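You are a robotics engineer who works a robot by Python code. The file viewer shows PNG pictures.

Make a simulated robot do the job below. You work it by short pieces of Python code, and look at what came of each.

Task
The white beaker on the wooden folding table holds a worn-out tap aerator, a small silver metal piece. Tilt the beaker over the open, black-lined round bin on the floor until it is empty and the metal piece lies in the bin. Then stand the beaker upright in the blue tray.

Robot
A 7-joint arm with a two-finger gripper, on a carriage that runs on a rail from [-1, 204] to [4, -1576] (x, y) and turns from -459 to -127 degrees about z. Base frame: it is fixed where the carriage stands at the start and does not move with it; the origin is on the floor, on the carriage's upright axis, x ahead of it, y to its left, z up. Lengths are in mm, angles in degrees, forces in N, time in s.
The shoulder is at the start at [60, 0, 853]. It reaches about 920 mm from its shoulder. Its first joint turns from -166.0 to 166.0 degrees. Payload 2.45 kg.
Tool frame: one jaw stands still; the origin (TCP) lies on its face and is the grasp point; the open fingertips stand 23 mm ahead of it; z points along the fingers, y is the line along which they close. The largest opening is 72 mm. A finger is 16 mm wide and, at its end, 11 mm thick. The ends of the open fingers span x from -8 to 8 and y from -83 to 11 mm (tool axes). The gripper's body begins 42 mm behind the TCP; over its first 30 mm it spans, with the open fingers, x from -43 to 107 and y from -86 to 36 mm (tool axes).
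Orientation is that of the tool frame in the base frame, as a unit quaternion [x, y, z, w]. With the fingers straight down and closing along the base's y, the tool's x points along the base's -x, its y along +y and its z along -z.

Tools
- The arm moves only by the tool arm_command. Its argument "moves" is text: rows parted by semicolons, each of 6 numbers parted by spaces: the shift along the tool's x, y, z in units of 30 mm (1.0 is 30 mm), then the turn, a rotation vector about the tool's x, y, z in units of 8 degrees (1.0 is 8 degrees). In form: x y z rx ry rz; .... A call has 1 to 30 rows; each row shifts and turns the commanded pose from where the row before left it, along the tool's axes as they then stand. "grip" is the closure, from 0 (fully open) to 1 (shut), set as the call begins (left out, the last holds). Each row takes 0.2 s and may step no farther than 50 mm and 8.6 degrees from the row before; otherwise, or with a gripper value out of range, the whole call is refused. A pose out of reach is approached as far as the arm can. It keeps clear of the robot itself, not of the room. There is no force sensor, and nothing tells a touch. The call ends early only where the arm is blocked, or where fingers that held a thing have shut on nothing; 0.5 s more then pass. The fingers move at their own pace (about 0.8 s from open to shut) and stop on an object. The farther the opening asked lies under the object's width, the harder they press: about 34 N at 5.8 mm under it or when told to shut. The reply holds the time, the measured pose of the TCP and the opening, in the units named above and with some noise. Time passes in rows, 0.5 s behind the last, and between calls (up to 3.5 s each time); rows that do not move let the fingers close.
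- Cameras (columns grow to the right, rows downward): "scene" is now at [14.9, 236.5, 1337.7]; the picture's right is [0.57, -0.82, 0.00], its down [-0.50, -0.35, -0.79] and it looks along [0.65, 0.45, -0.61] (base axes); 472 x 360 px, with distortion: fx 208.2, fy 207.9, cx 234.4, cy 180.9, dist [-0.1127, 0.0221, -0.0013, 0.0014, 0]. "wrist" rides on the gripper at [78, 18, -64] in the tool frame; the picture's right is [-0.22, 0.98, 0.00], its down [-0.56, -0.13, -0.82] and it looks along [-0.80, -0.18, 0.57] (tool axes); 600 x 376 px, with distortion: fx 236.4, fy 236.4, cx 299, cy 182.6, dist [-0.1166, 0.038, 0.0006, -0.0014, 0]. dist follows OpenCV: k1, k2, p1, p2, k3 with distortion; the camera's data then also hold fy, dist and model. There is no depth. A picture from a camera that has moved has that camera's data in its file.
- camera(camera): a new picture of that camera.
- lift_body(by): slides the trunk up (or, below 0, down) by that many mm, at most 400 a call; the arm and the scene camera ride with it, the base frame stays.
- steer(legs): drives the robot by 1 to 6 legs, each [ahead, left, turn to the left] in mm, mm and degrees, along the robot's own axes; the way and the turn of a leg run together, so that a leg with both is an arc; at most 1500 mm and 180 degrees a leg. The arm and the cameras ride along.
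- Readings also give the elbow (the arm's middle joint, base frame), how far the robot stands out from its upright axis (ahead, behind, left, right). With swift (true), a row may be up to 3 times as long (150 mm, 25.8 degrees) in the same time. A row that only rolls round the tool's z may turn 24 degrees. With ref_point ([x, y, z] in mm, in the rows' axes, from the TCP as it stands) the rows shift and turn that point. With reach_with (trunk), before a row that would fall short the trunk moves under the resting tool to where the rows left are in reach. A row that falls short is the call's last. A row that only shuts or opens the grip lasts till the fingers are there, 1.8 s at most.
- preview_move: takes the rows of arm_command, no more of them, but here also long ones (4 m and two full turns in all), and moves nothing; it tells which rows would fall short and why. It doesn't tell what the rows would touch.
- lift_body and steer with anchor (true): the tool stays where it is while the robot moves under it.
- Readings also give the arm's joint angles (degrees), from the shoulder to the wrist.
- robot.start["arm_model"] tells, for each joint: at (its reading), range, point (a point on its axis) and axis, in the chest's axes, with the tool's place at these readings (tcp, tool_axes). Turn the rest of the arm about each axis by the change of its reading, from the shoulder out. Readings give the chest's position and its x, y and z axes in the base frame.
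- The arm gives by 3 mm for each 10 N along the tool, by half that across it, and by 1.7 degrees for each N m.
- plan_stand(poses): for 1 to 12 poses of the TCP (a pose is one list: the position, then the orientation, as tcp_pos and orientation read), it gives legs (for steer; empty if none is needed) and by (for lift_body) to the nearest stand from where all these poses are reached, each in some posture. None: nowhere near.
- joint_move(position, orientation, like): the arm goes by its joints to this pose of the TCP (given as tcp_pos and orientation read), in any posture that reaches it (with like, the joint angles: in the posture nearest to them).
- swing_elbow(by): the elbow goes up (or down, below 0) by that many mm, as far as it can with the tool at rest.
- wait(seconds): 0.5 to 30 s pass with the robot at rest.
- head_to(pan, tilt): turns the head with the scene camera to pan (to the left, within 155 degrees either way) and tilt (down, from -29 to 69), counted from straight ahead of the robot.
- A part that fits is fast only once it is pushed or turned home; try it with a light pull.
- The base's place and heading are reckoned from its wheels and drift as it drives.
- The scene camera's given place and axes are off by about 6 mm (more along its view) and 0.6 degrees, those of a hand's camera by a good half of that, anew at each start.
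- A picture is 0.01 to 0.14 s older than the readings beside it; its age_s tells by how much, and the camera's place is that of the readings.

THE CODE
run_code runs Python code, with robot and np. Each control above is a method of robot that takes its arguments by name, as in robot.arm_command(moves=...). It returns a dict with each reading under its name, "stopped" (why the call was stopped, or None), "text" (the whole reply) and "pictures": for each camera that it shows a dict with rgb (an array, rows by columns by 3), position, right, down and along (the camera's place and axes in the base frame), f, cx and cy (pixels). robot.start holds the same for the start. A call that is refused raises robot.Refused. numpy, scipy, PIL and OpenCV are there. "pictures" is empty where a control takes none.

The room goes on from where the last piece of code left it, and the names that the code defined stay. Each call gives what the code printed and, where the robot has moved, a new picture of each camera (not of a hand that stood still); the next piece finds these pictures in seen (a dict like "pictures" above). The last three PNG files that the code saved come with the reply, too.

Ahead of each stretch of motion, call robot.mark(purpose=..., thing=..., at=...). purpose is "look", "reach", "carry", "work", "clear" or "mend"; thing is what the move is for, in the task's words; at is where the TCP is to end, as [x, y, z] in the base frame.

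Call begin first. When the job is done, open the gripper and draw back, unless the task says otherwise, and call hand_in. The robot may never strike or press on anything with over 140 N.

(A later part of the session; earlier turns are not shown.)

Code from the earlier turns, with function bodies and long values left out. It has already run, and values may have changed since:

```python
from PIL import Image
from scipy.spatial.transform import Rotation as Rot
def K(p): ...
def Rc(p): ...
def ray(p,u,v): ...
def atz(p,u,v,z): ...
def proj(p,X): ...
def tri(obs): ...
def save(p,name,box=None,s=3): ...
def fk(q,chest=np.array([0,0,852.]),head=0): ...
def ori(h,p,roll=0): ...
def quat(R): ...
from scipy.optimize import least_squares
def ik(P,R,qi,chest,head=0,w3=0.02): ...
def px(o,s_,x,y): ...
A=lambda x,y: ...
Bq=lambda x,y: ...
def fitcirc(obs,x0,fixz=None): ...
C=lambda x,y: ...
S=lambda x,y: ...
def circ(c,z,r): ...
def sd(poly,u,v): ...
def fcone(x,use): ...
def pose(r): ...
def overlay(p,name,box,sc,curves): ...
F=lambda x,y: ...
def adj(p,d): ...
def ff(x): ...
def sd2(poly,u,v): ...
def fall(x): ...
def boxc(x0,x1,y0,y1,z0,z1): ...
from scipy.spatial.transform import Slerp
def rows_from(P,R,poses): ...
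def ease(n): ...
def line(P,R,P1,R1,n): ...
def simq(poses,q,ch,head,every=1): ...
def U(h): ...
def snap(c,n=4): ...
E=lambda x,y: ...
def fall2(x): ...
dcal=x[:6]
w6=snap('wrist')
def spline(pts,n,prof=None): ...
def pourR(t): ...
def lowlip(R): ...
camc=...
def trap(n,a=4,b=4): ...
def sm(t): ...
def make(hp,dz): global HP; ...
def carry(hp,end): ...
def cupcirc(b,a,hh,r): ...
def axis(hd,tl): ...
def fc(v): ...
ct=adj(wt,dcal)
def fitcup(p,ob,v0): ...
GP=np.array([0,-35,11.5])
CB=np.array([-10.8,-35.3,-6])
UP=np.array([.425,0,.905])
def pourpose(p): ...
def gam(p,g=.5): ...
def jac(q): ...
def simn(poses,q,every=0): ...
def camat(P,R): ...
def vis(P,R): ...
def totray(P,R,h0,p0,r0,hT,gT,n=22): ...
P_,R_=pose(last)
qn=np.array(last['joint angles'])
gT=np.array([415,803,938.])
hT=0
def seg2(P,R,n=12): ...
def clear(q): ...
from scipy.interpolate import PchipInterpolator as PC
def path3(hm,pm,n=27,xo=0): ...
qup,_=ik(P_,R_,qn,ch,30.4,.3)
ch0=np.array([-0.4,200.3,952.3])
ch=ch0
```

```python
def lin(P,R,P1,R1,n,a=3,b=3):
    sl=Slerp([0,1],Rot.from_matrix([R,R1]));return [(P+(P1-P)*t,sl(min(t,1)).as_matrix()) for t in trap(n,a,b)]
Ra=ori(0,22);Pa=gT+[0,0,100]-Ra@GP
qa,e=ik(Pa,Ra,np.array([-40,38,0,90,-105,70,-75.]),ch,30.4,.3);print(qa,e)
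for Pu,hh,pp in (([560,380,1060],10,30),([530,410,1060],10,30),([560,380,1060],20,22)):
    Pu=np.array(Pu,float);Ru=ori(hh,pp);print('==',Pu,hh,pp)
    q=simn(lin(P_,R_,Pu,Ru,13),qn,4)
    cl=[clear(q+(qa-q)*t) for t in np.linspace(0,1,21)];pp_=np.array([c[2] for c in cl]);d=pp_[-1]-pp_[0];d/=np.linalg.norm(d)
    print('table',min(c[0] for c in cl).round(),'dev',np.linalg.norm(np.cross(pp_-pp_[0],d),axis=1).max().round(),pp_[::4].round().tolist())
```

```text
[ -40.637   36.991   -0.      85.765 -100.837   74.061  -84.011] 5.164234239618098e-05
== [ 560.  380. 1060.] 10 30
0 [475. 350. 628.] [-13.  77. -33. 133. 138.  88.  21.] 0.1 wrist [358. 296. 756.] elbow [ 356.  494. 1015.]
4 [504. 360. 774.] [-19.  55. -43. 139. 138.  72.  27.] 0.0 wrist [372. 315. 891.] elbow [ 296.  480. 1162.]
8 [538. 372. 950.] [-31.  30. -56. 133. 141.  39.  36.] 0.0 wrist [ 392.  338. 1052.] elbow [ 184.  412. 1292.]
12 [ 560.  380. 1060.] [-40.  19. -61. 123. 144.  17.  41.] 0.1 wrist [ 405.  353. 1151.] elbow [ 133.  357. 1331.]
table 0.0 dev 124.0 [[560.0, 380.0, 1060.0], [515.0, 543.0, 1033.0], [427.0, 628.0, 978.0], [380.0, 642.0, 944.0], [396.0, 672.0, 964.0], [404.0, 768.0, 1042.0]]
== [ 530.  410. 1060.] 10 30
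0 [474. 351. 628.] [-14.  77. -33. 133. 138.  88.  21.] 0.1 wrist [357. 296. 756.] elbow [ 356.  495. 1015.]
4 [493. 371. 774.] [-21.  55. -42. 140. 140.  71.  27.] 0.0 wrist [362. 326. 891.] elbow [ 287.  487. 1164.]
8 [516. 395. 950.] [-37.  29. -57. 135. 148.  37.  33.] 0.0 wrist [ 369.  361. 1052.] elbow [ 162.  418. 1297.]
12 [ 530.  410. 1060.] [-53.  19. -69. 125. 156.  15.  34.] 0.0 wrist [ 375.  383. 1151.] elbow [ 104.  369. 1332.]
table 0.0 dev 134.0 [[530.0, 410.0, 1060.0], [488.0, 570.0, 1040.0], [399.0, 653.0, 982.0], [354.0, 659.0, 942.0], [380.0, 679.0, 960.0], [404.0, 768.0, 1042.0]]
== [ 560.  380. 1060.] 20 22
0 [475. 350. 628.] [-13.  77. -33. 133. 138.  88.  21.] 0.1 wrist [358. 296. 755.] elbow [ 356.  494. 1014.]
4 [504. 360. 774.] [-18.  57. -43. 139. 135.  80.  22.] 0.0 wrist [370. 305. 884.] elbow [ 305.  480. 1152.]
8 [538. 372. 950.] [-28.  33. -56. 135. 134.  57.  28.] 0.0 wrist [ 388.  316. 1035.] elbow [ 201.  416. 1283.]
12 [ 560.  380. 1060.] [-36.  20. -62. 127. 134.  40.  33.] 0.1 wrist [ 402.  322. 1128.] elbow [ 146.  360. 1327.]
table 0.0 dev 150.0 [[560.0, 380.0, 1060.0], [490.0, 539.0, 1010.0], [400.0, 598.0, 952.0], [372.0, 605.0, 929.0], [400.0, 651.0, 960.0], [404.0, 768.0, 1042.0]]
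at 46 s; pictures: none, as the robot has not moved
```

```python
res=[]
for q1m,q3m in ((0,0),(8,0),(20,15)):
  for q2m,q4m in ((18,108),(22,100)):
    for q5m,q6m in ((-85,22),(-100,22),(-90,30)):
        def rl(z):
            R=fk(np.array([q1m,q2m,q3m,q4m,q5m,q6m,z[0]]),ch,30.4)[1];return [R[2,1]]
        z=least_squares(rl,[-80.]).x[0];qm=np.array([q1m,q2m,q3m,q4m,q5m,q6m,z]);Pm,Rm,_=fk(qm,ch,30.4)
        cl=[clear(qn+(qm-qn)*t) for t in np.linspace(0,1,21)];pp_=np.array([c[2] for c in cl]);d=pp_[-1]-pp_[0];d/=np.linalg.norm(d)
        print(qm.round(),Pm.round(),Rm[:,2].round(2),'table',min(c[0] for c in cl).round(),'trunk',min(c[1] for c in cl).round(),'dev',np.linalg.norm(np.cross(pp_-pp_[0],d),axis=1).max().round(),end=' -> ')
        simn(seg2(Pm,Rm,14),qm)
```

```text
[  0.  18.   0. 108. -85.  22. -92.] [ 580.  474. 1057.] [ 0.79  0.09 -0.6 ] table 63.0 trunk 140.0 dev 169.0 -> 13 [404. 768. 967.] [ -40.   43.    1.   90. -106.   73.  -73.] 0.0 wrist [ 236.  768. 1035.] elbow [ 153.  516. 1225.]
[   0.   18.    0.  108. -100.   22.  -78.] [ 589.  477. 1070.] [ 0.84  0.11 -0.54] table 63.0 trunk 123.0 dev 173.0 -> 13 [404. 768. 967.] [ -38.   43.    4.   90. -108.   75.  -74.] 0.0 wrist [ 236.  768. 1035.] elbow [ 161.  513. 1225.]
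[  0.  18.   0. 108. -90.  30. -86.] [ 585.  453. 1062.] [ 0.82 -0.02 -0.58] table 59.0 trunk 132.0 dev 178.0 -> 13 [404. 768. 967.] [ -38.   43.    4.   90. -108.   75.  -73.] 0.0 wrist [ 236.  768. 1035.] elbow [ 159.  514. 1225.]
[  0.  22.   0. 100. -85.  22. -94.] [ 618.  496. 1075.] [ 0.83  0.11 -0.55] table 60.0 trunk 162.0 dev 163.0 -> 13 [404. 768. 967.] [ -40.   43.    0.   90. -106.   73.  -73.] 0.0 wrist [ 236.  768. 1035.] elbow [ 151.  517. 1225.]
[   0.   22.    0.  100. -100.   22.  -80.] [ 625.  499. 1088.] [ 0.87  0.13 -0.48] table 61.0 trunk 145.0 dev 166.0 -> 13 [404. 768. 967.] [ -38.   43.    4.   90. -108.   75.  -73.] 0.0 wrist [ 236.  768. 1035.] elbow [ 160.  514. 1225.]
[  0.  22.   0. 100. -90.  30. -89.] [ 622.  474. 1080.] [ 0.85 -0.   -0.53] table 56.0 trunk 153.0 dev 171.0 -> 13 [404. 768. 967.] [ -39.   43.    3.   90. -107.   75.  -73.] 0.0 wrist [ 236.  768. 1035.] elbow [ 158.  514. 1225.]
[  8.  18.   0. 108. -85.  22. -92.] [ 609.  398. 1057.] [ 0.8  -0.02 -0.6 ] table 71.0 trunk 143.0 dev 160.0 -> 13 [404. 768. 967.] [ -38.   43.    5.   90. -109.   76.  -74.] 0.0 wrist [ 236.  768. 1035.] elbow [ 162.  513. 1225.]
[   8.   18.    0.  108. -100.   22.  -78.] [ 618.  400. 1070.] [ 0.84 -0.   -0.54] table 72.0 trunk 125.0 dev 164.0 -> 13 [404. 768. 967.] [ -36.   43.    8.   90. -110.   77.  -74.] 0.0 wrist [ 236.  768. 1035.] elbow [ 169.  511. 1224.]
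[  8.  18.   0. 108. -90.  30. -86.] [ 611.  376. 1062.] [ 0.81 -0.14 -0.58] table 67.0 trunk 134.0 dev 169.0 -> 13 [404. 768. 967.] [ -36.   43.    7.   90. -110.   77.  -74.] 0.0 wrist [ 236.  768. 1035.] elbow [ 168.  511. 1225.]
[  8.  22.   0. 100. -85.  22. -94.] [ 649.  414. 1075.] [ 0.83 -0.   -0.55] table 69.0 trunk 164.0 dev 152.0 -> 13 [404. 768. 967.] [ -38.   43.    4.   90. -108.   75.  -73.] 0.0 wrist [ 236.  768. 1035.] elbow [ 159.  514. 1225.]
[   8.   22.    0.  100. -100.   22.  -80.] [ 657.  417. 1088.] [ 0.88  0.01 -0.48] table 69.0 trunk 146.0 dev 155.0 -> 13 [404. 768. 967.] [ -36.   43.    7.   90. -110.   77.  -74.] 0.0 wrist [ 236.  768. 1035.] elbow [ 168.  511. 1225.]
[  8.  22.   0. 100. -90.  30. -89.] [ 651.  393. 1080.] [ 0.84 -0.12 -0.53] table 65.0 trunk 156.0 dev 160.0 -> 13 [404. 768. 967.] [ -37.   43.    6.   90. -110.   77.  -74.] 0.0 wrist [ 236.  768. 1035.] elbow [ 166.  512. 1225.]
[ 20.  18.  15. 108. -85.  22. -97.] [ 604.  411. 1058.] [ 0.78  0.06 -0.62] table 66.0 trunk 144.0 dev 169.0 -> 13 [404. 768. 967.] [ -31.   43.   15.   90. -115.   82.  -76.] 0.0 wrist [ 236.  768. 1035.] elbow [ 188.  504. 1222.]
[  20.   18.   15.  108. -100.   22.  -84.] [ 613.  414. 1071.] [ 0.83  0.07 -0.55] table 67.0 trunk 125.0 dev 173.0 -> 13 [404. 768. 967.] [ -29.   44.   18.   90. -117.   84.  -77.] 0.0 wrist [ 236.  768. 1035.] elbow [ 195.  502. 1220.]
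[ 20.  18.  15. 108. -90.  30. -92.] [ 607.  390. 1062.] [ 0.8  -0.06 -0.6 ] table 62.0 trunk 135.0 dev 178.0 -> 13 [404. 768. 967.] [ -30.   44.   17.   90. -117.   84.  -77.] 0.0 wrist [ 236.  768. 1035.] elbow [ 193.  503. 1221.]
[  20.   22.   15.  100.  -85.   22. -100.] [ 646.  423. 1076.] [ 0.82  0.08 -0.57] table 64.0 trunk 165.0 dev 162.0 -> 13 [404. 768. 967.] [ -32.   43.   14.   90. -115.   82.  -76.] 0.0 wrist [ 236.  768. 1035.] elbow [ 186.  505. 1222.]
[  20.   22.   15.  100. -100.   22.  -86.] [ 654.  424. 1089.] [ 0.86  0.09 -0.5 ] table 64.0 trunk 147.0 dev 165.0 -> 13 [404. 768. 967.] [ -30.   44.   18.   90. -117.   84.  -77.] 0.0 wrist [ 236.  768. 1035.] elbow [ 195.  502. 1220.]
[ 20.  22.  15. 100. -90.  30. -95.] [ 649.  401. 1079.] [ 0.83 -0.04 -0.56] table 60.0 trunk 157.0 dev 170.0 -> 13 [404. 768. 967.] [ -30.   44.   16.   90. -117.   83.  -76.] 0.0 wrist [ 236.  768. 1035.] elbow [ 192.  503. 1221.]
at 46 s; pictures: none, as the robot has not moved
```

```python
qm=np.array([8,18,0,108,-85,22,-92.]);Pm,Rm,_=fk(qm,ch,30.4)
robot.mark(purpose='carry',thing='white beaker',at=[404,768,942])
last=robot.joint_move(position=Pm.tolist(),orientation=quat(Rm),like=qm.tolist());print(last['text'],last['stopped'])
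last=robot.head_to(pan=10,tilt=42);print(last['width'])
P_,R_=pose(last)
```

```text
t: 54.8
tcp_pos: [608.7, 397.8, 1057.5]
orientation: [0.897, -0.009, 0.443, 0.006]
width: 69.9
joint angles: [6.3, 18.0, -2.1, 107.9, -83.2, 21.3, -93.1]
elbow: [200.1, 295.6, 1327.3]
trunk travel left (down, up): [-436.0, 154.0]
robot x, y, heading: [0.5, 201.3, 30.4]
stands out: [687.0, 1105.0, 246.0, 1778.0]
chest position: [-0.1, 200.8, 953.2]
chest axes: [[0.8629, 0.5054, -0.0002], [-0.5054, 0.8629, -0.0001], [0.0001, 0.0001, 1.0]]
head pan, tilt: [-34.9, 62.0] None
69.9
at 56 s; pictures: scene, wrist
```

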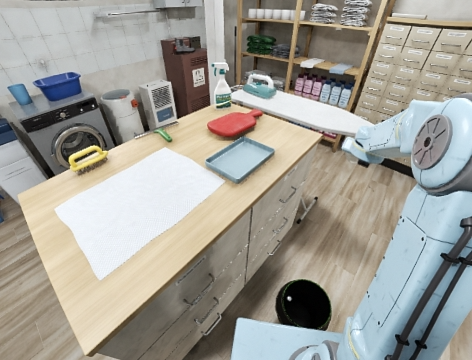

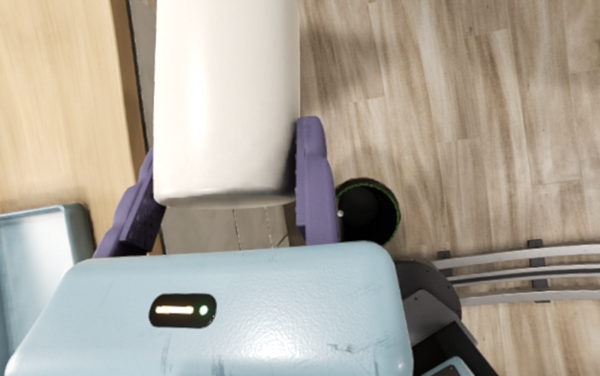

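```python
w19=seen['wrist'];s19=seen['scene']
gT=np.array([420,806,938.])
g0=P_+R_@GP;n=14;X,f=spline([g0,[480,660,1055],gT+[0,-10,110],gT+[0,0,25]],n,trap(n,3,5));sl=Slerp([0,1],Rot.from_matrix([R_,ori(0,22)]))
ps=[(p-sl(min(1,t)).as_matrix()@GP,sl(min(1,t)).as_matrix()) for p,t in zip(X,f)]
q=simn(ps,last['joint angles'],3);q2=simn([(gT-ori(0,p)@GP,ori(0,p)) for p in np.linspace(22,110,12)],q)
mv=rows_from(P_,R_,ps);pv_=robot.preview_move(moves=mv)['text'];print(pv_);assert pv_.startswith('every') and abs(q[2])<20
robot.mark(purpose='carry',thing='white beaker',at=(gT-ori(0,22)@GP).round().tolist())
last=robot.arm_command(moves=mv,grip=1);print(last['text'],last['stopped'])
w20=snap('wrist');s20=snap('scene')
TR=lambda z:np.vstack([np.linspace(a+[z],b+[z],30) for a,b in (([367,737],[616,737]),([616,737],[616,911]),([616,911],[367,911]),([367,911],[367,737]))])
overlay(adj(w20,dcal),'w20.png',(0,0,600,376),3,[TR(925)])
```

```text
0 [ 605.  404. 1058.] [  5.  18.  -2. 108. -84.  22. -92.] 0.1 wrist [ 460.  407. 1167.] elbow [ 197.  298. 1327.]
3 [ 550.  496. 1058.] [ -8.  18.  -1. 110. -95.  36. -80.] 0.0 wrist [ 399.  499. 1158.] elbow [ 177.  329. 1328.]
6 [ 483.  616. 1053.] [ -22.   23.    3.  105. -100.   55.  -78.] 0.0 wrist [ 324.  618. 1140.] elbow [ 168.  387. 1310.]
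9 [ 425.  732. 1024.] [ -35.   35.    3.   93. -102.   70.  -79.] 0.0 wrist [ 260.  732. 1099.] elbow [ 158.  470. 1265.]
12 [409. 770. 972.] [ -39.   43.    2.   89. -106.   73.  -74.] 0.0 wrist [ 241.  770. 1040.] elbow [ 157.  515. 1225.]
13 [409. 771. 967.] [ -39.   43.    2.   89. -106.   73.  -74.] 0.0 wrist [ 241.  771. 1035.] elbow [ 157.  517. 1223.]
11 [424. 771. 949.] [ -11.   62.   34.   40.  -50.  115. -156.] 0.0 wrist [ 486.  771. 1119.] elbow [ 318.  492. 1118.]
rows 14 max step 45.9 1.5
every row is in reach
t: 59.6
tcp_pos: [410.2, 770.5, 964.2]
orientation: [0.829, 0.001, 0.559, 0.0]
width: 69.9
joint angles: [-38.0, 43.2, 3.4, 88.9, -107.7, 74.2, -73.5]
elbow: [163.9, 516.0, 1220.5]
joints allow a turn about the tool's z of: [270.0, -100.0]
trunk travel left (down, up): [-436.0, 154.0]
robot x, y, heading: [0.5, 201.2, 30.4]
stands out: [704.0, 1105.0, 432.0, 1778.0]
chest position: [-0.2, 201.2, 951.8]
chest axes: [[0.8629, 0.5054, -0.0001], [-0.5054, 0.8629, 0.0], [0.0001, 0.0001, 1.0]]
head pan, tilt: [10.1, 42.0] None
at 60 s; pictures: scene, wrist, w20.png
```

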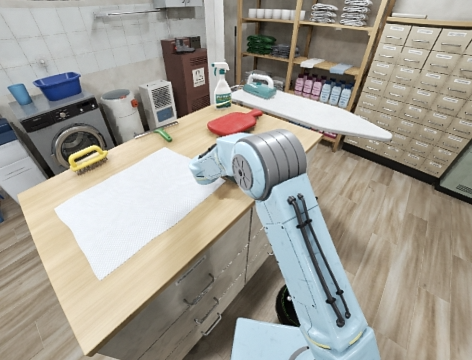

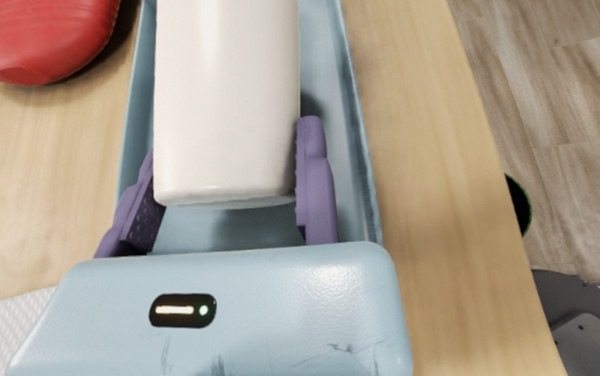

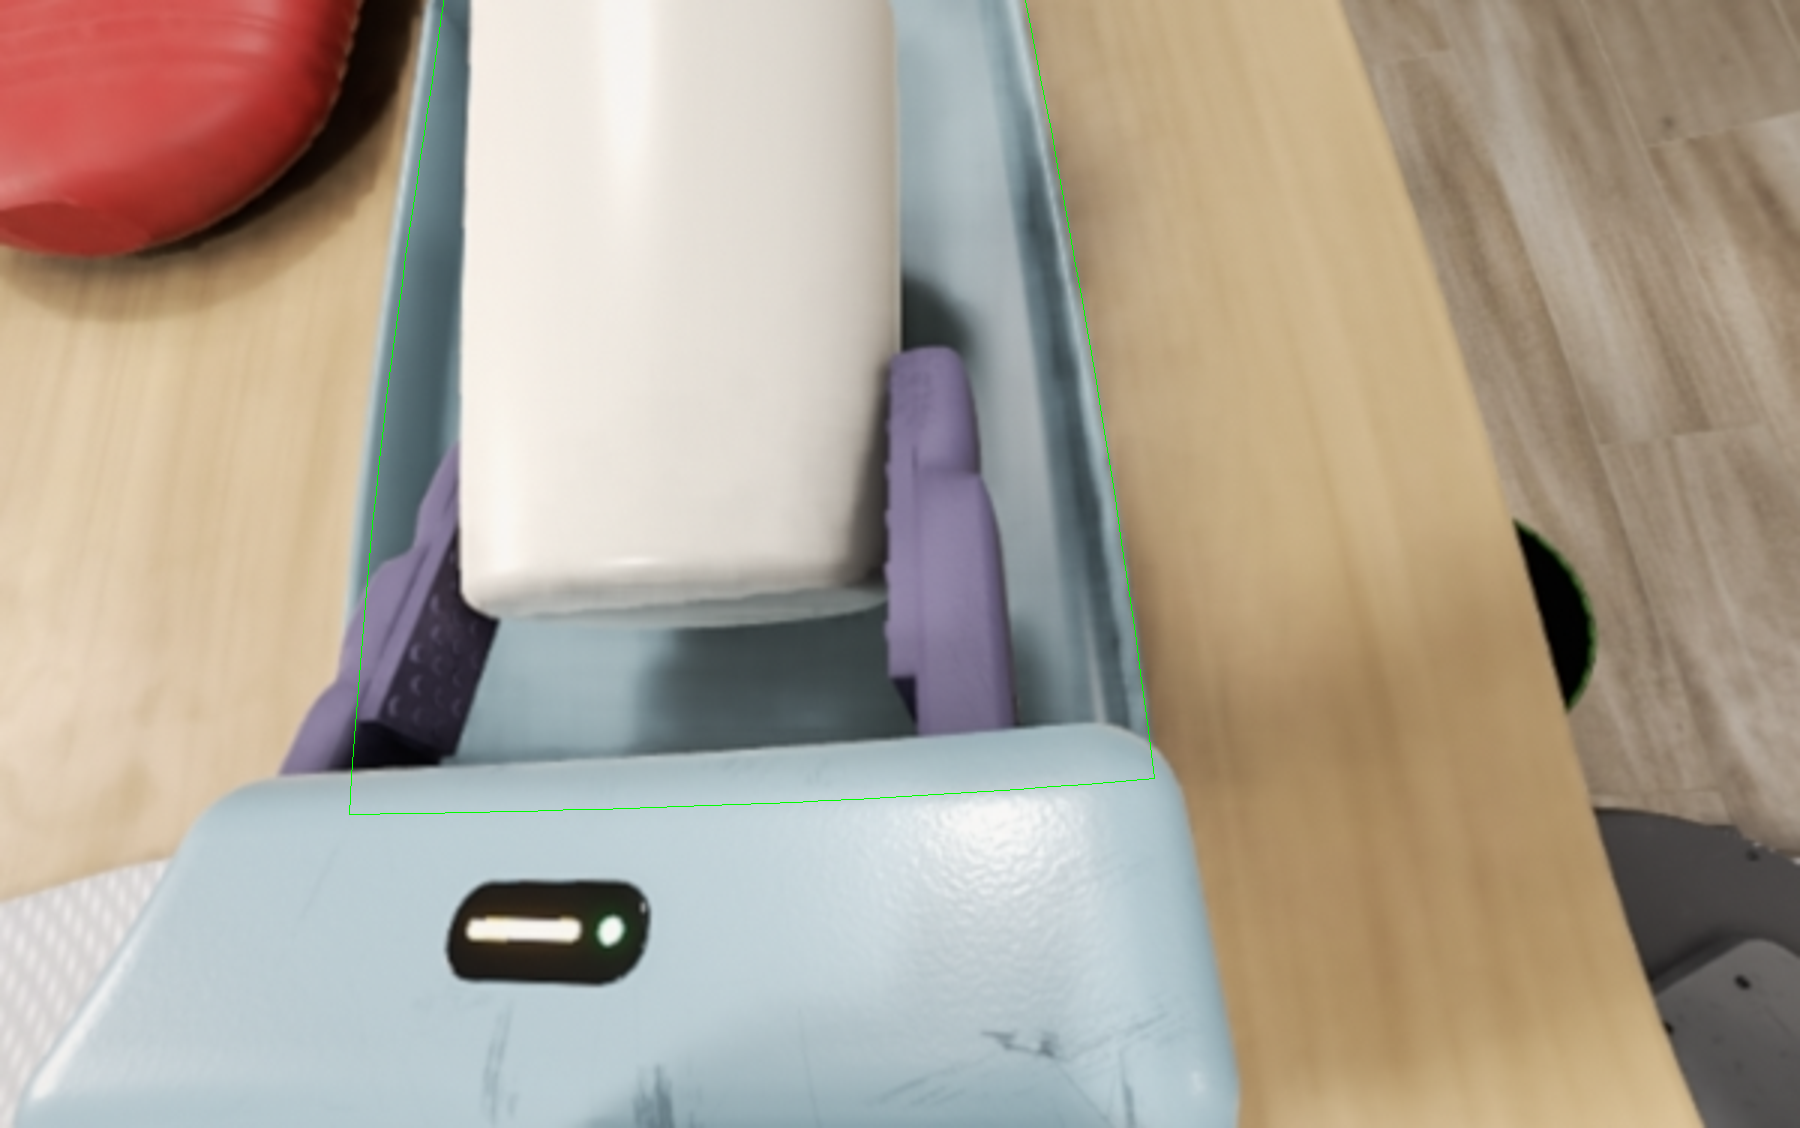

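```python
P_,R_=pose(last)
R2=ori(0,23);P2=np.array([410,770.5,943.5])
robot.mark(purpose='mend',thing='white beaker, laid in the blue tray to grip it anew',at=P2.round().tolist())
last=robot.arm_command(moves=rows_from(P_,R_,line(P_,R_,P2,R2,4)),grip=1);print(last['tcp_pos'],last['orientation'],last['width'],last['stopped'])
w21=snap('wrist')
last=robot.arm_command(moves='0 0.03 0 0 0 0; 0 0 0 0 0 0',grip=0);print(last['text'])
w22=snap('wrist')
Image.fromarray(np.hstack([w21['rgb'][:280,100:400],w22['rgb'][:280,100:400]])).resize((1800,840),Image.BICUBIC).save('cmp.png')
```

```text
rows 4 max step 7.1 0.3
[409.5, 773.0, 945.6] [0.831, -0.001, 0.556, 0.002] 69.9 None
t: 61.3
tcp_pos: [409.1, 770.8, 945.5]
orientation: [0.832, -0.002, 0.554, -0.002]
width: 71.9
joint angles: [-38.1, 44.7, 3.4, 89.5, -108.1, 73.7, -70.9]
elbow: [164.6, 523.3, 1216.4]
joints allow a turn about the tool's z of: [270.0, -100.0]
trunk travel left (down, up): [-436.0, 154.0]
robot x, y, heading: [0.5, 201.3, 30.4]
stands out: [704.0, 1105.0, 432.0, 1778.0]
chest position: [-0.3, 201.1, 951.9]
chest axes: [[0.8629, 0.5054, 0.0001], [-0.5054, 0.8629, 0.0], [-0.0001, -0.0001, 1.0]]
head pan, tilt: [10.1, 42.0]
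at 61 s; pictures: scene, wrist, cmp.png
```

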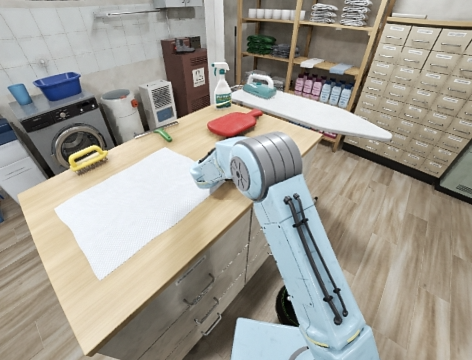

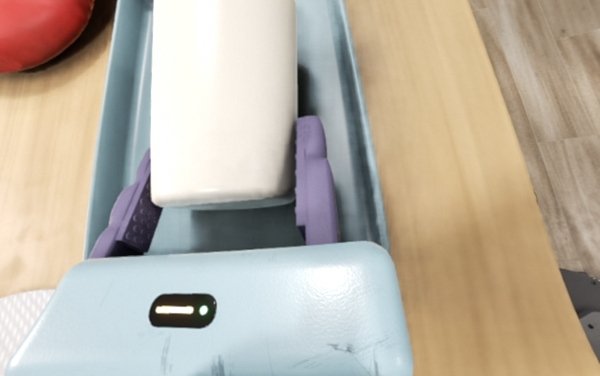

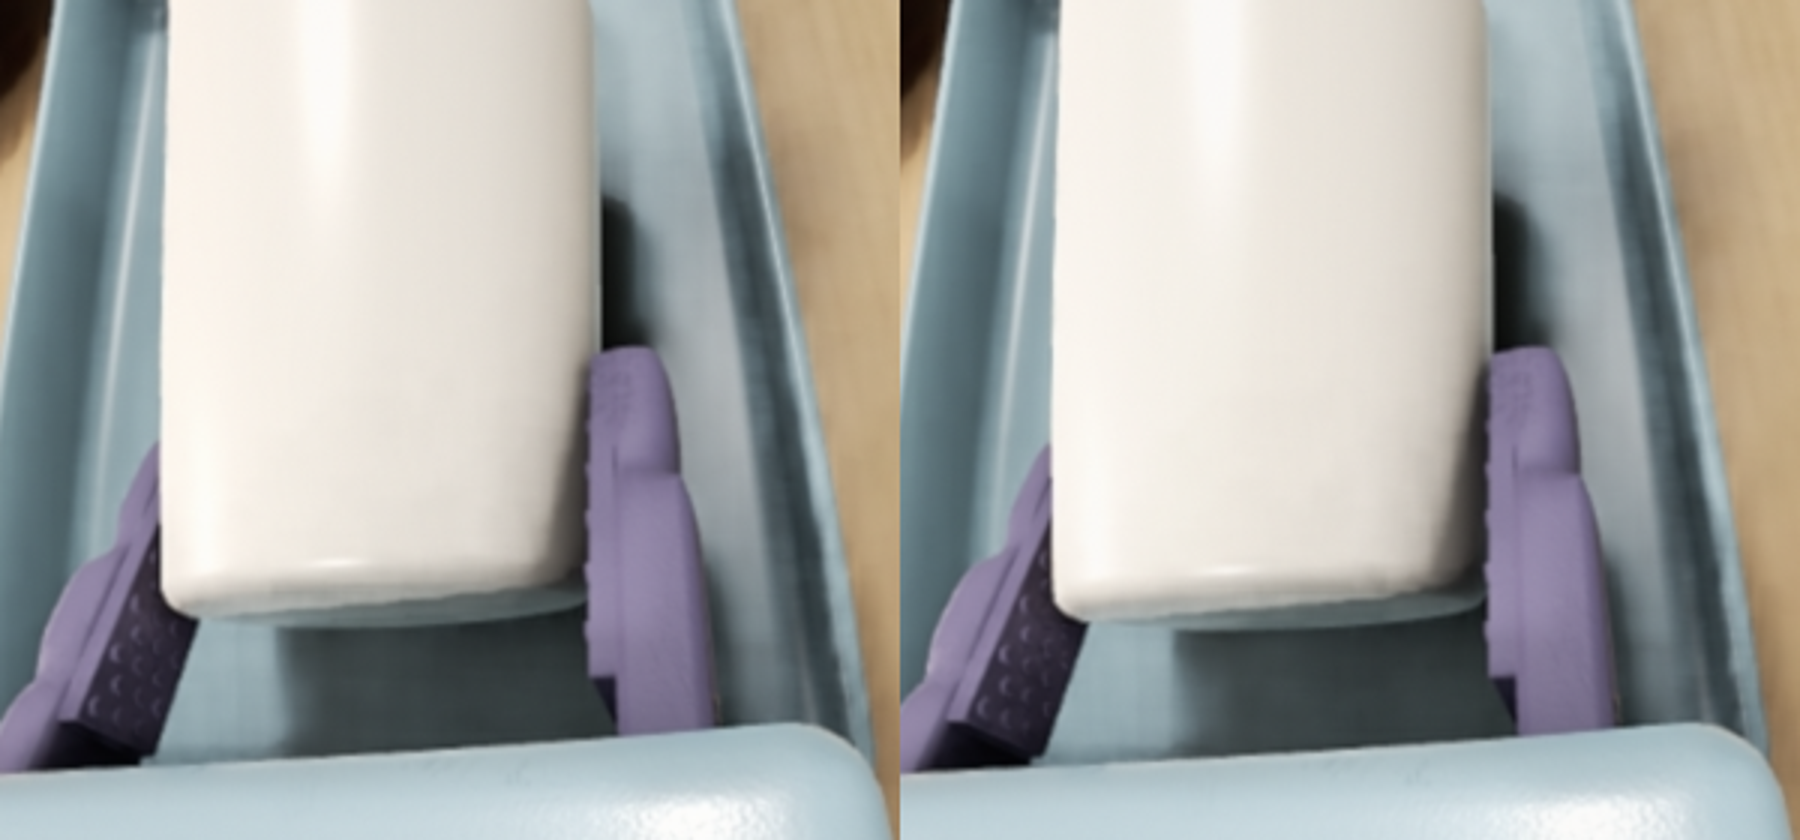

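```python
P_,R_=pose(last)
b0=P_+R_@np.array([-10.8,-36,-6.3]);aw=axis(0,87)
ps=[]
for t in trap(14,2,3):
    Rr=ori(0,23+85*t);hh=20.5-1.5*t-7*np.sin(np.pi*t)**.7 if t<.999 else 19
    ps.append((b0+aw*hh-Rr@np.array([-2*(1-t),-36,12-t]),Rr))
q=simn(ps,last['joint angles'],3)
mv=rows_from(P_,R_,ps);pv_=robot.preview_move(moves=mv)['text'];print(pv_);assert pv_.startswith('every')
robot.mark(purpose='mend',thing='white beaker, gripped anew',at=ps[-1][0].round().tolist())
last=robot.arm_command(moves=mv,grip=0);print(last['text'],last['stopped'])
w23=snap('wrist')
Image.fromarray(np.vstack([w6['rgb'][:280,:400],w23['rgb'][:280,:400]])).resize((1000,1400),Image.BICUBIC).save('cmp.png')
save(w23,'w23.png',(0,0,400,280),4)
```

```text
0 [408. 771. 946.] [ -37.   44.    5.   89. -106.   73.  -73.] 0.0 wrist [ 244.  771. 1022.] elbow [ 167.  519. 1216.]
3 [406. 771. 948.] [-27.  42.  16.  83. -85.  68. -91.] 0.0 wrist [ 278.  771. 1077.] elbow [ 203.  491. 1227.]
6 [408. 771. 950.] [ -17.   45.   27.   73.  -66.   74. -114.] 0.0 wrist [ 338.  771. 1117.] elbow [ 248.  473. 1215.]
9 [414. 771. 950.] [ -11.   52.   34.   59.  -54.   90. -136.] 0.0 wrist [ 412.  771. 1132.] elbow [ 291.  471. 1178.]
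12 [421. 771. 950.] [ -10.   60.   35.   44.  -51.  110. -152.] 0.0 wrist [ 473.  771. 1124.] elbow [ 315.  485. 1131.]
13 [422. 771. 950.] [ -10.   60.   35.   42.  -51.  112. -153.] 0.0 wrist [ 478.  771. 1122.] elbow [ 316.  487. 1126.]
rows 14 max step 2.5 7.4
every row is in reach
t: 64.6
tcp_pos: [423.3, 769.9, 950.0]
orientation: [0.988, 0.001, -0.156, 0.002]
width: 71.9
joint angles: [-10.7, 60.1, 33.8, 42.3, -49.6, 111.9, -154.0]
elbow: [315.2, 487.2, 1128.5]
joints allow a turn about the tool's z of: [360.0, -20.0]
trunk travel left (down, up): [-436.0, 154.0]
robot x, y, heading: [0.6, 201.2, 30.4]
stands out: [755.0, 1105.0, 356.0, 1778.0]
chest position: [-0.2, 201.1, 951.9]
chest axes: [[0.8629, 0.5054, 0.0], [-0.5054, 0.8629, 0.0001], [0.0, -0.0001, 1.0]]
head pan, tilt: [10.1, 42.0] None
at 65 s; pictures: scene, wrist, cmp.png, w23.png
```

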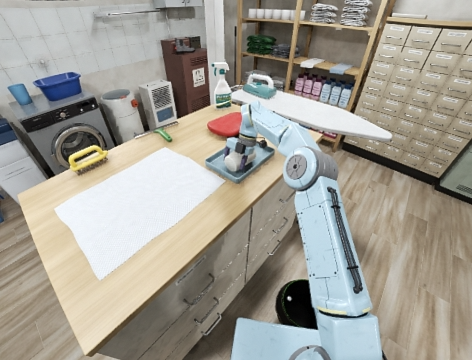

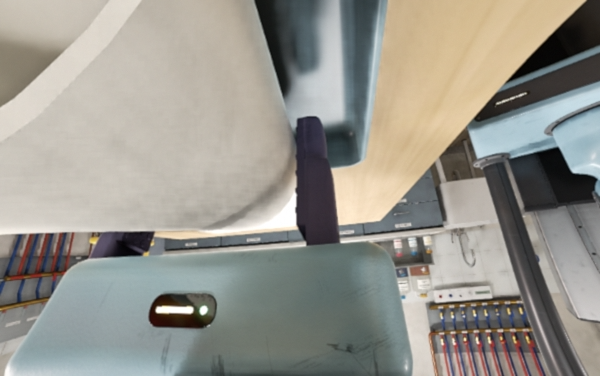

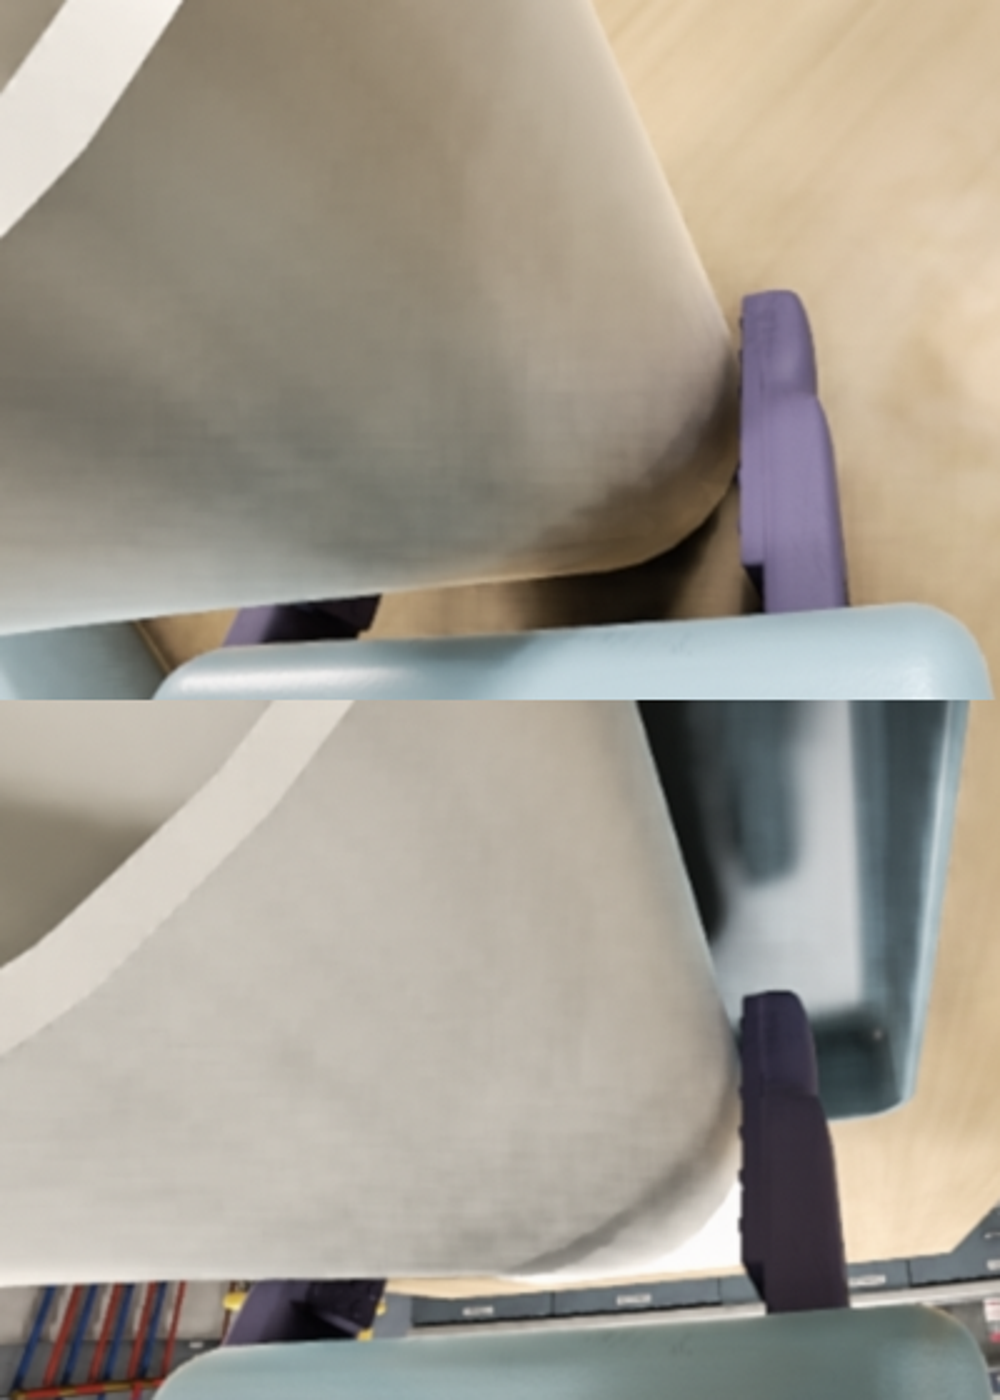

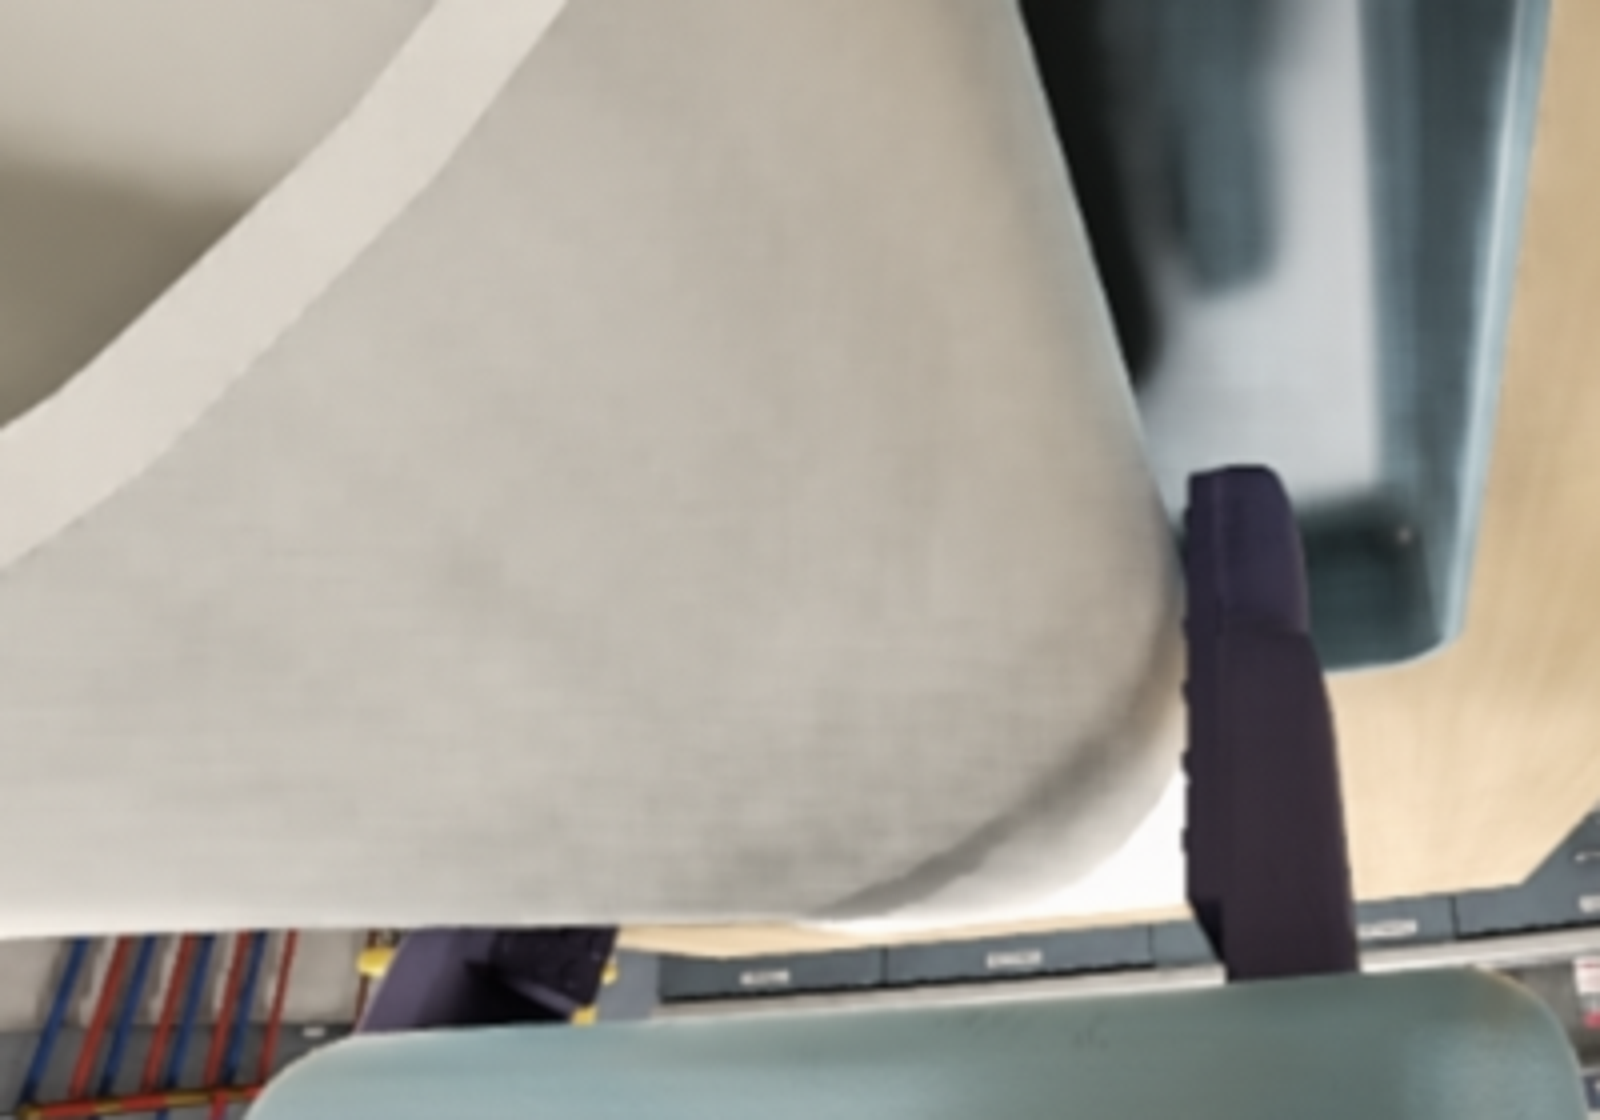

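```python
last=robot.arm_command(moves='0 0 0 0 0 0',grip=1);print(last['text'])
w24=snap('wrist');save(w24,'w24.png',(0,0,400,280),4)
```

```text
t: 65.5
tcp_pos: [423.4, 769.9, 950.0]
orientation: [0.988, 0.001, -0.156, 0.002]
width: 69.3
joint angles: [-10.7, 60.1, 33.8, 42.3, -49.6, 111.9, -154.0]
elbow: [315.2, 487.2, 1128.5]
joints allow a turn about the tool's z of: [360.0, -20.0]
trunk travel left (down, up): [-436.0, 154.0]
robot x, y, heading: [0.5, 201.2, 30.4]
stands out: [755.0, 1105.0, 354.0, 1778.0]
chest position: [-0.2, 201.2, 951.9]
chest axes: [[0.8629, 0.5054, 0.0], [-0.5054, 0.8629, 0.0], [0.0, 0.0, 1.0]]
head pan, tilt: [10.1, 42.0]
at 66 s; pictures: scene, wrist, w24.png
```

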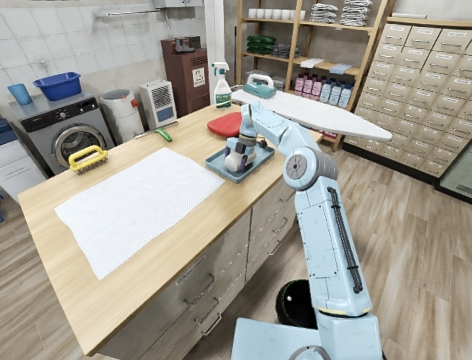

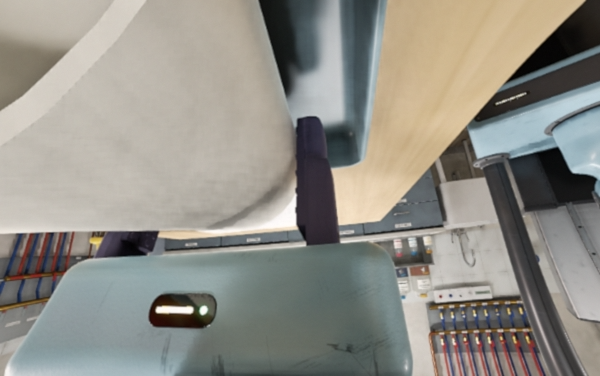

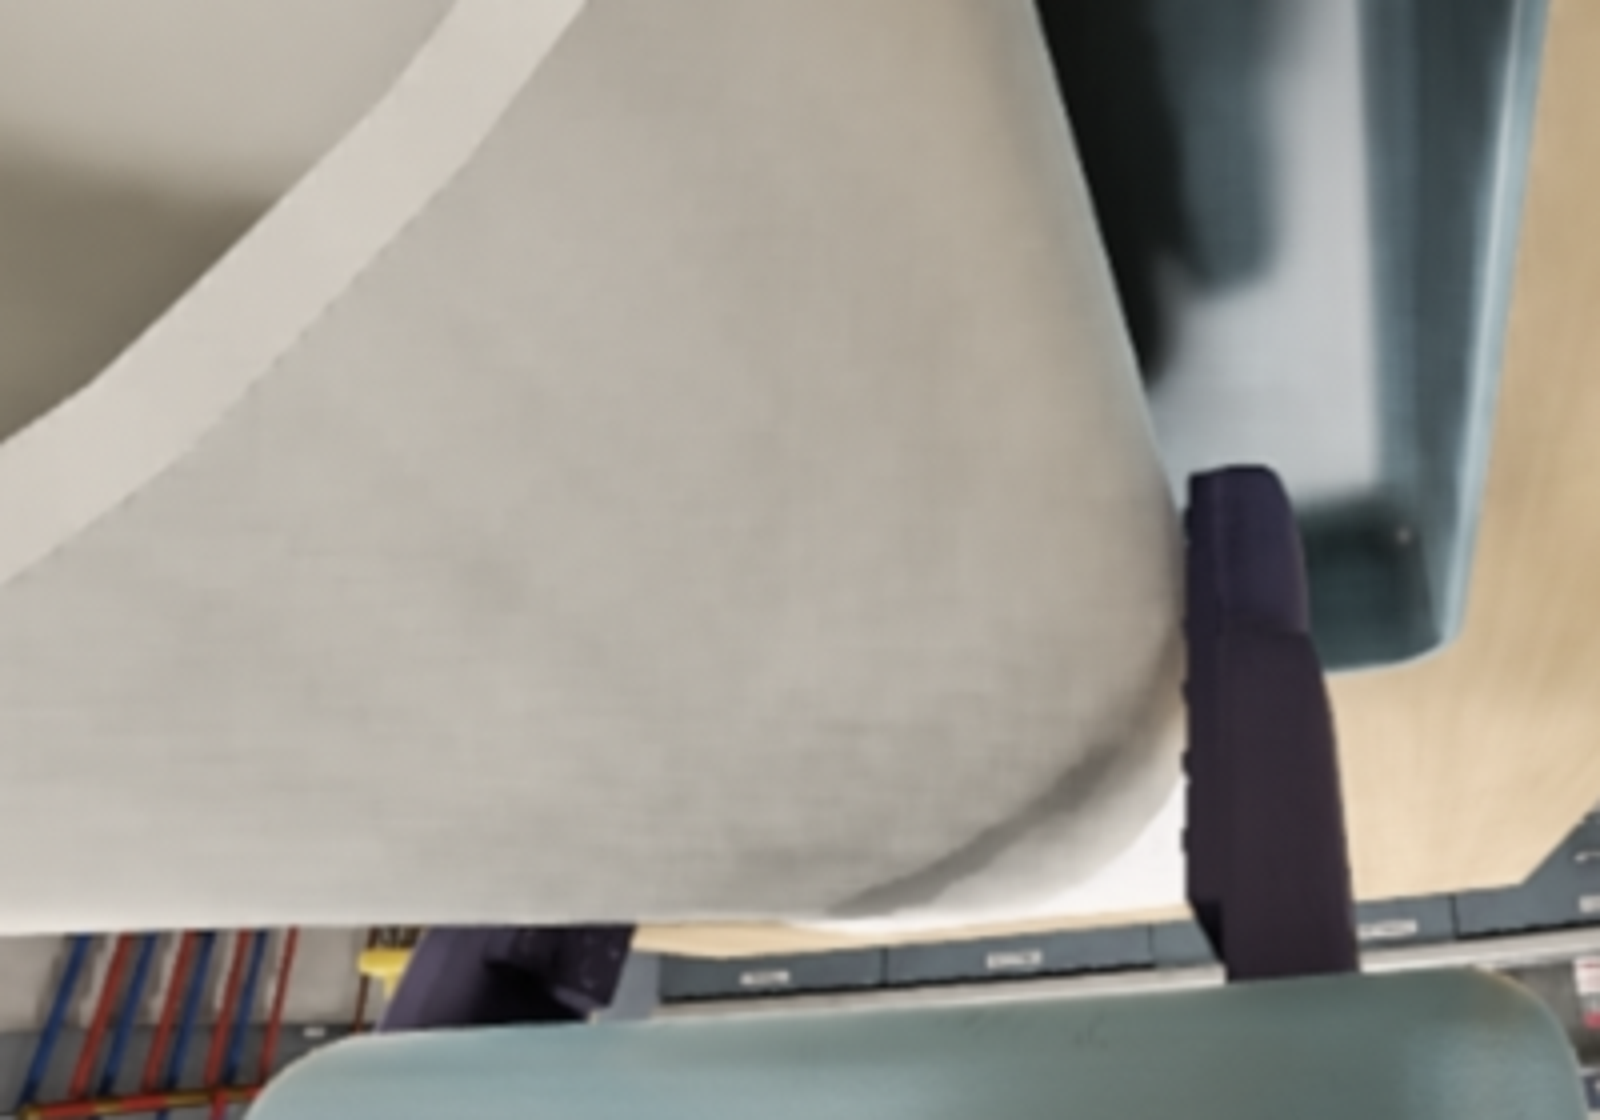

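```python
def fit_tool(sides,rims,bases,v0):
    o=ct['position'];D=lambda L:[ray(ct,*px((0,0),4,*q)) for q in L]
    sd_,rm,bs=D(sides),D(rims),D(bases);ts=np.linspace(5,200,800)
    def ax(v): return np.array([np.cos(np.radians(v[3]))*np.cos(np.radians(v[4])),np.sin(np.radians(v[4])),-np.sin(np.radians(v[3]))*np.cos(np.radians(v[4]))])
    def f(v):
        a=ax(v);b=v[:3];out=[]
        for d in sd_:
            X=o+ts[:,None]*d-b;hh=X@a;out.append((np.linalg.norm(X-hh[:,None]*a,axis=1)-33.2-6.1*hh/106.5).min())
        for L,hh,r_ in ((rm,106.5,39.3),(bs,0,33.0)):
            for d in L:
                c=b+a*hh;t=((c-o)@a)/(d@a);out.append(np.linalg.norm(o+t*d-c)-r_)
        return out
    r=least_squares(f,v0);print(r.x,r.fun.round(1));return r.x[:3],ax(r.x),r.x
CB2,UP2,v2=fit_tool([(1035,5),(1075,160),(1115,310),(1155,440),(10,935),(200,928),(420,926),(620,923)],[(583,5),(455,180),(330,310),(180,455),(5,585)],[(880,931),(1000,918),(1090,880),(1165,812)],[-18,-35,18,21,0])
P_,R_=pose(last);print('axis world',R_@UP2,np.degrees(np.arccos((R_@UP2)[2])))
def lowest(P,R): return min(cupcirc(P+R@CB2,R@UP2,0,33.1)[:,2].min(),cupcirc(P+R@CB2,R@UP2,106.5,39.3)[:,2].min())
print('lowest',cupcirc(P_+R_@CB2,R_@UP2,0,33.1)[:,2].min(),cupcirc(P_+R_@CB2,R_@UP2,106.5,39.3)[:,2].min())
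```

```text
[-18.375 -37.747  17.477  19.561   2.913] [-0.2 -0.1  0.   0.7  0.  -0.1 -0.2 -0.6 -0.7 -0.   0.1  0.4  0.5  1.5 -0.9 -0.5  0.7]
axis world [ 0.998 -0.048  0.028] 88.37554601144755
lowest 905.8105420989381 902.6321248441103
at 66 s; pictures: none, as the robot has not moved
```

```python
a_,b_=np.radians([20.3,2.5]);UP2=np.array([np.cos(a_)*np.cos(b_),np.sin(b_),-np.sin(a_)*np.cos(b_)])
ZF=904.3
Rf=ori(0,20.3);u=Rf@UP2;Rf=Rot.from_rotvec(np.cross(u,[0,0,1])).as_matrix()@Rf
Pf=np.array([546,824,ZF])-Rf@CB2
sl=Slerp([0,1],Rot.from_matrix([R_,Rf]));ps=[];z0=lowest(P_,R_)
for t in trap(17,3,3):
    Rr=sl(min(t,1)).as_matrix();P=P_+(Pf-P_)*sm((t-.1)/.9)
    P[2]+=z0+(ZF+6-z0)*sm(t/.12)-lowest(P,Rr);ps.append((P,Rr))
zs=np.array([P_[2]]+[p[2] for p,_ in ps]);zs[1:4]=np.maximum(zs[1:4],P_[2]+np.array([.5,2,4]))
ps=[(np.r_[p[:2],z],R) for (p,R),z in zip(ps,zs[1:])]
q=simn(ps,last['joint angles'],2)
mv=rows_from(P_,R_,ps);pv_=robot.preview_move(moves=mv)['text'];print(pv_);assert pv_.startswith('every')
robot.mark(purpose='carry',thing='white beaker, upright in the blue tray',at=Pf.round().tolist())
last=robot.arm_command(moves=mv,grip=1);print(last['text'],last['stopped'],Pf)
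w25=snap('wrist');s25=snap('scene')
Image.fromarray(np.vstack([w24['rgb'][:280,:400],w25['rgb'][:280,:400]])).resize((800,1120),Image.BICUBIC).save('cmp.png')
save(s25,'s25.png',(180,100,320,200),9)
```

```text
0 [423. 770. 950.] [ -11.   60.   34.   43.  -50.  111. -154.] 0.0 wrist [ 476.  771. 1124.] elbow [ 314.  488. 1129.]
2 [423. 770. 957.] [ -11.   56.   33.   49.  -51.  103. -147.] 0.0 wrist [ 450.  771. 1137.] elbow [ 302.  481. 1154.]
4 [432. 771. 960.] [ -13.   52.   30.   56.  -55.   92. -138.] 0.0 wrist [ 419.  773. 1141.] elbow [ 286.  478. 1177.]
6 [451. 774. 960.] [ -15.   50.   26.   60.  -61.   83. -130.] 0.0 wrist [ 400.  777. 1134.] elbow [ 272.  482. 1186.]
8 [477. 778. 957.] [ -18.   50.   21.   62.  -69.   75. -122.] 0.0 wrist [ 389.  781. 1116.] elbow [ 261.  490. 1187.]
10 [503. 782. 952.] [ -22.   51.   15.   64.  -78.   69. -111.] 0.0 wrist [ 383.  786. 1088.] elbow [ 251.  502. 1182.]
12 [524. 786. 946.] [-25.  52.   8.  66. -89.  64. -98.] 0.0 wrist [ 377.  789. 1052.] elbow [ 240.  518. 1172.]
14 [535. 787. 938.] [ -30.   54.    1.   69. -100.   63.  -85.] 0.0 wrist [ 370.  790. 1013.] elbow [ 227.  535. 1159.]
16 [536. 787. 935.] [ -31.   55.   -2.   70. -104.   64.  -81.] 0.1 wrist [366. 790. 998.] elbow [ 221.  542. 1153.]
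rows 17 max step 13.7 6.3
every row is in reach
t: 69.3
tcp_pos: [534.3, 789.2, 934.2]
orientation: [0.821, 0.012, 0.57, 0.017]
width: 69.3
joint angles: [-31.1, 55.0, -1.5, 70.2, -104.5, 64.3, -80.7]
elbow: [221.1, 540.2, 1156.1]
joints allow a turn about the tool's z of: [280.0, -90.0]
trunk travel left (down, up): [-436.0, 154.0]
robot x, y, heading: [0.5, 201.2, 30.4]
stands out: [820.0, 1105.0, 387.0, 1778.0]
chest position: [-0.2, 201.2, 952.3]
chest axes: [[0.8629, 0.5054, -0.0001], [-0.5054, 0.8629, 0.0], [0.0, 0.0001, 1.0]]
head pan, tilt: [10.1, 42.0] None [535.983 787.305 929.221]
at 69 s; pictures: scene, wrist, cmp.png, s25.png
```

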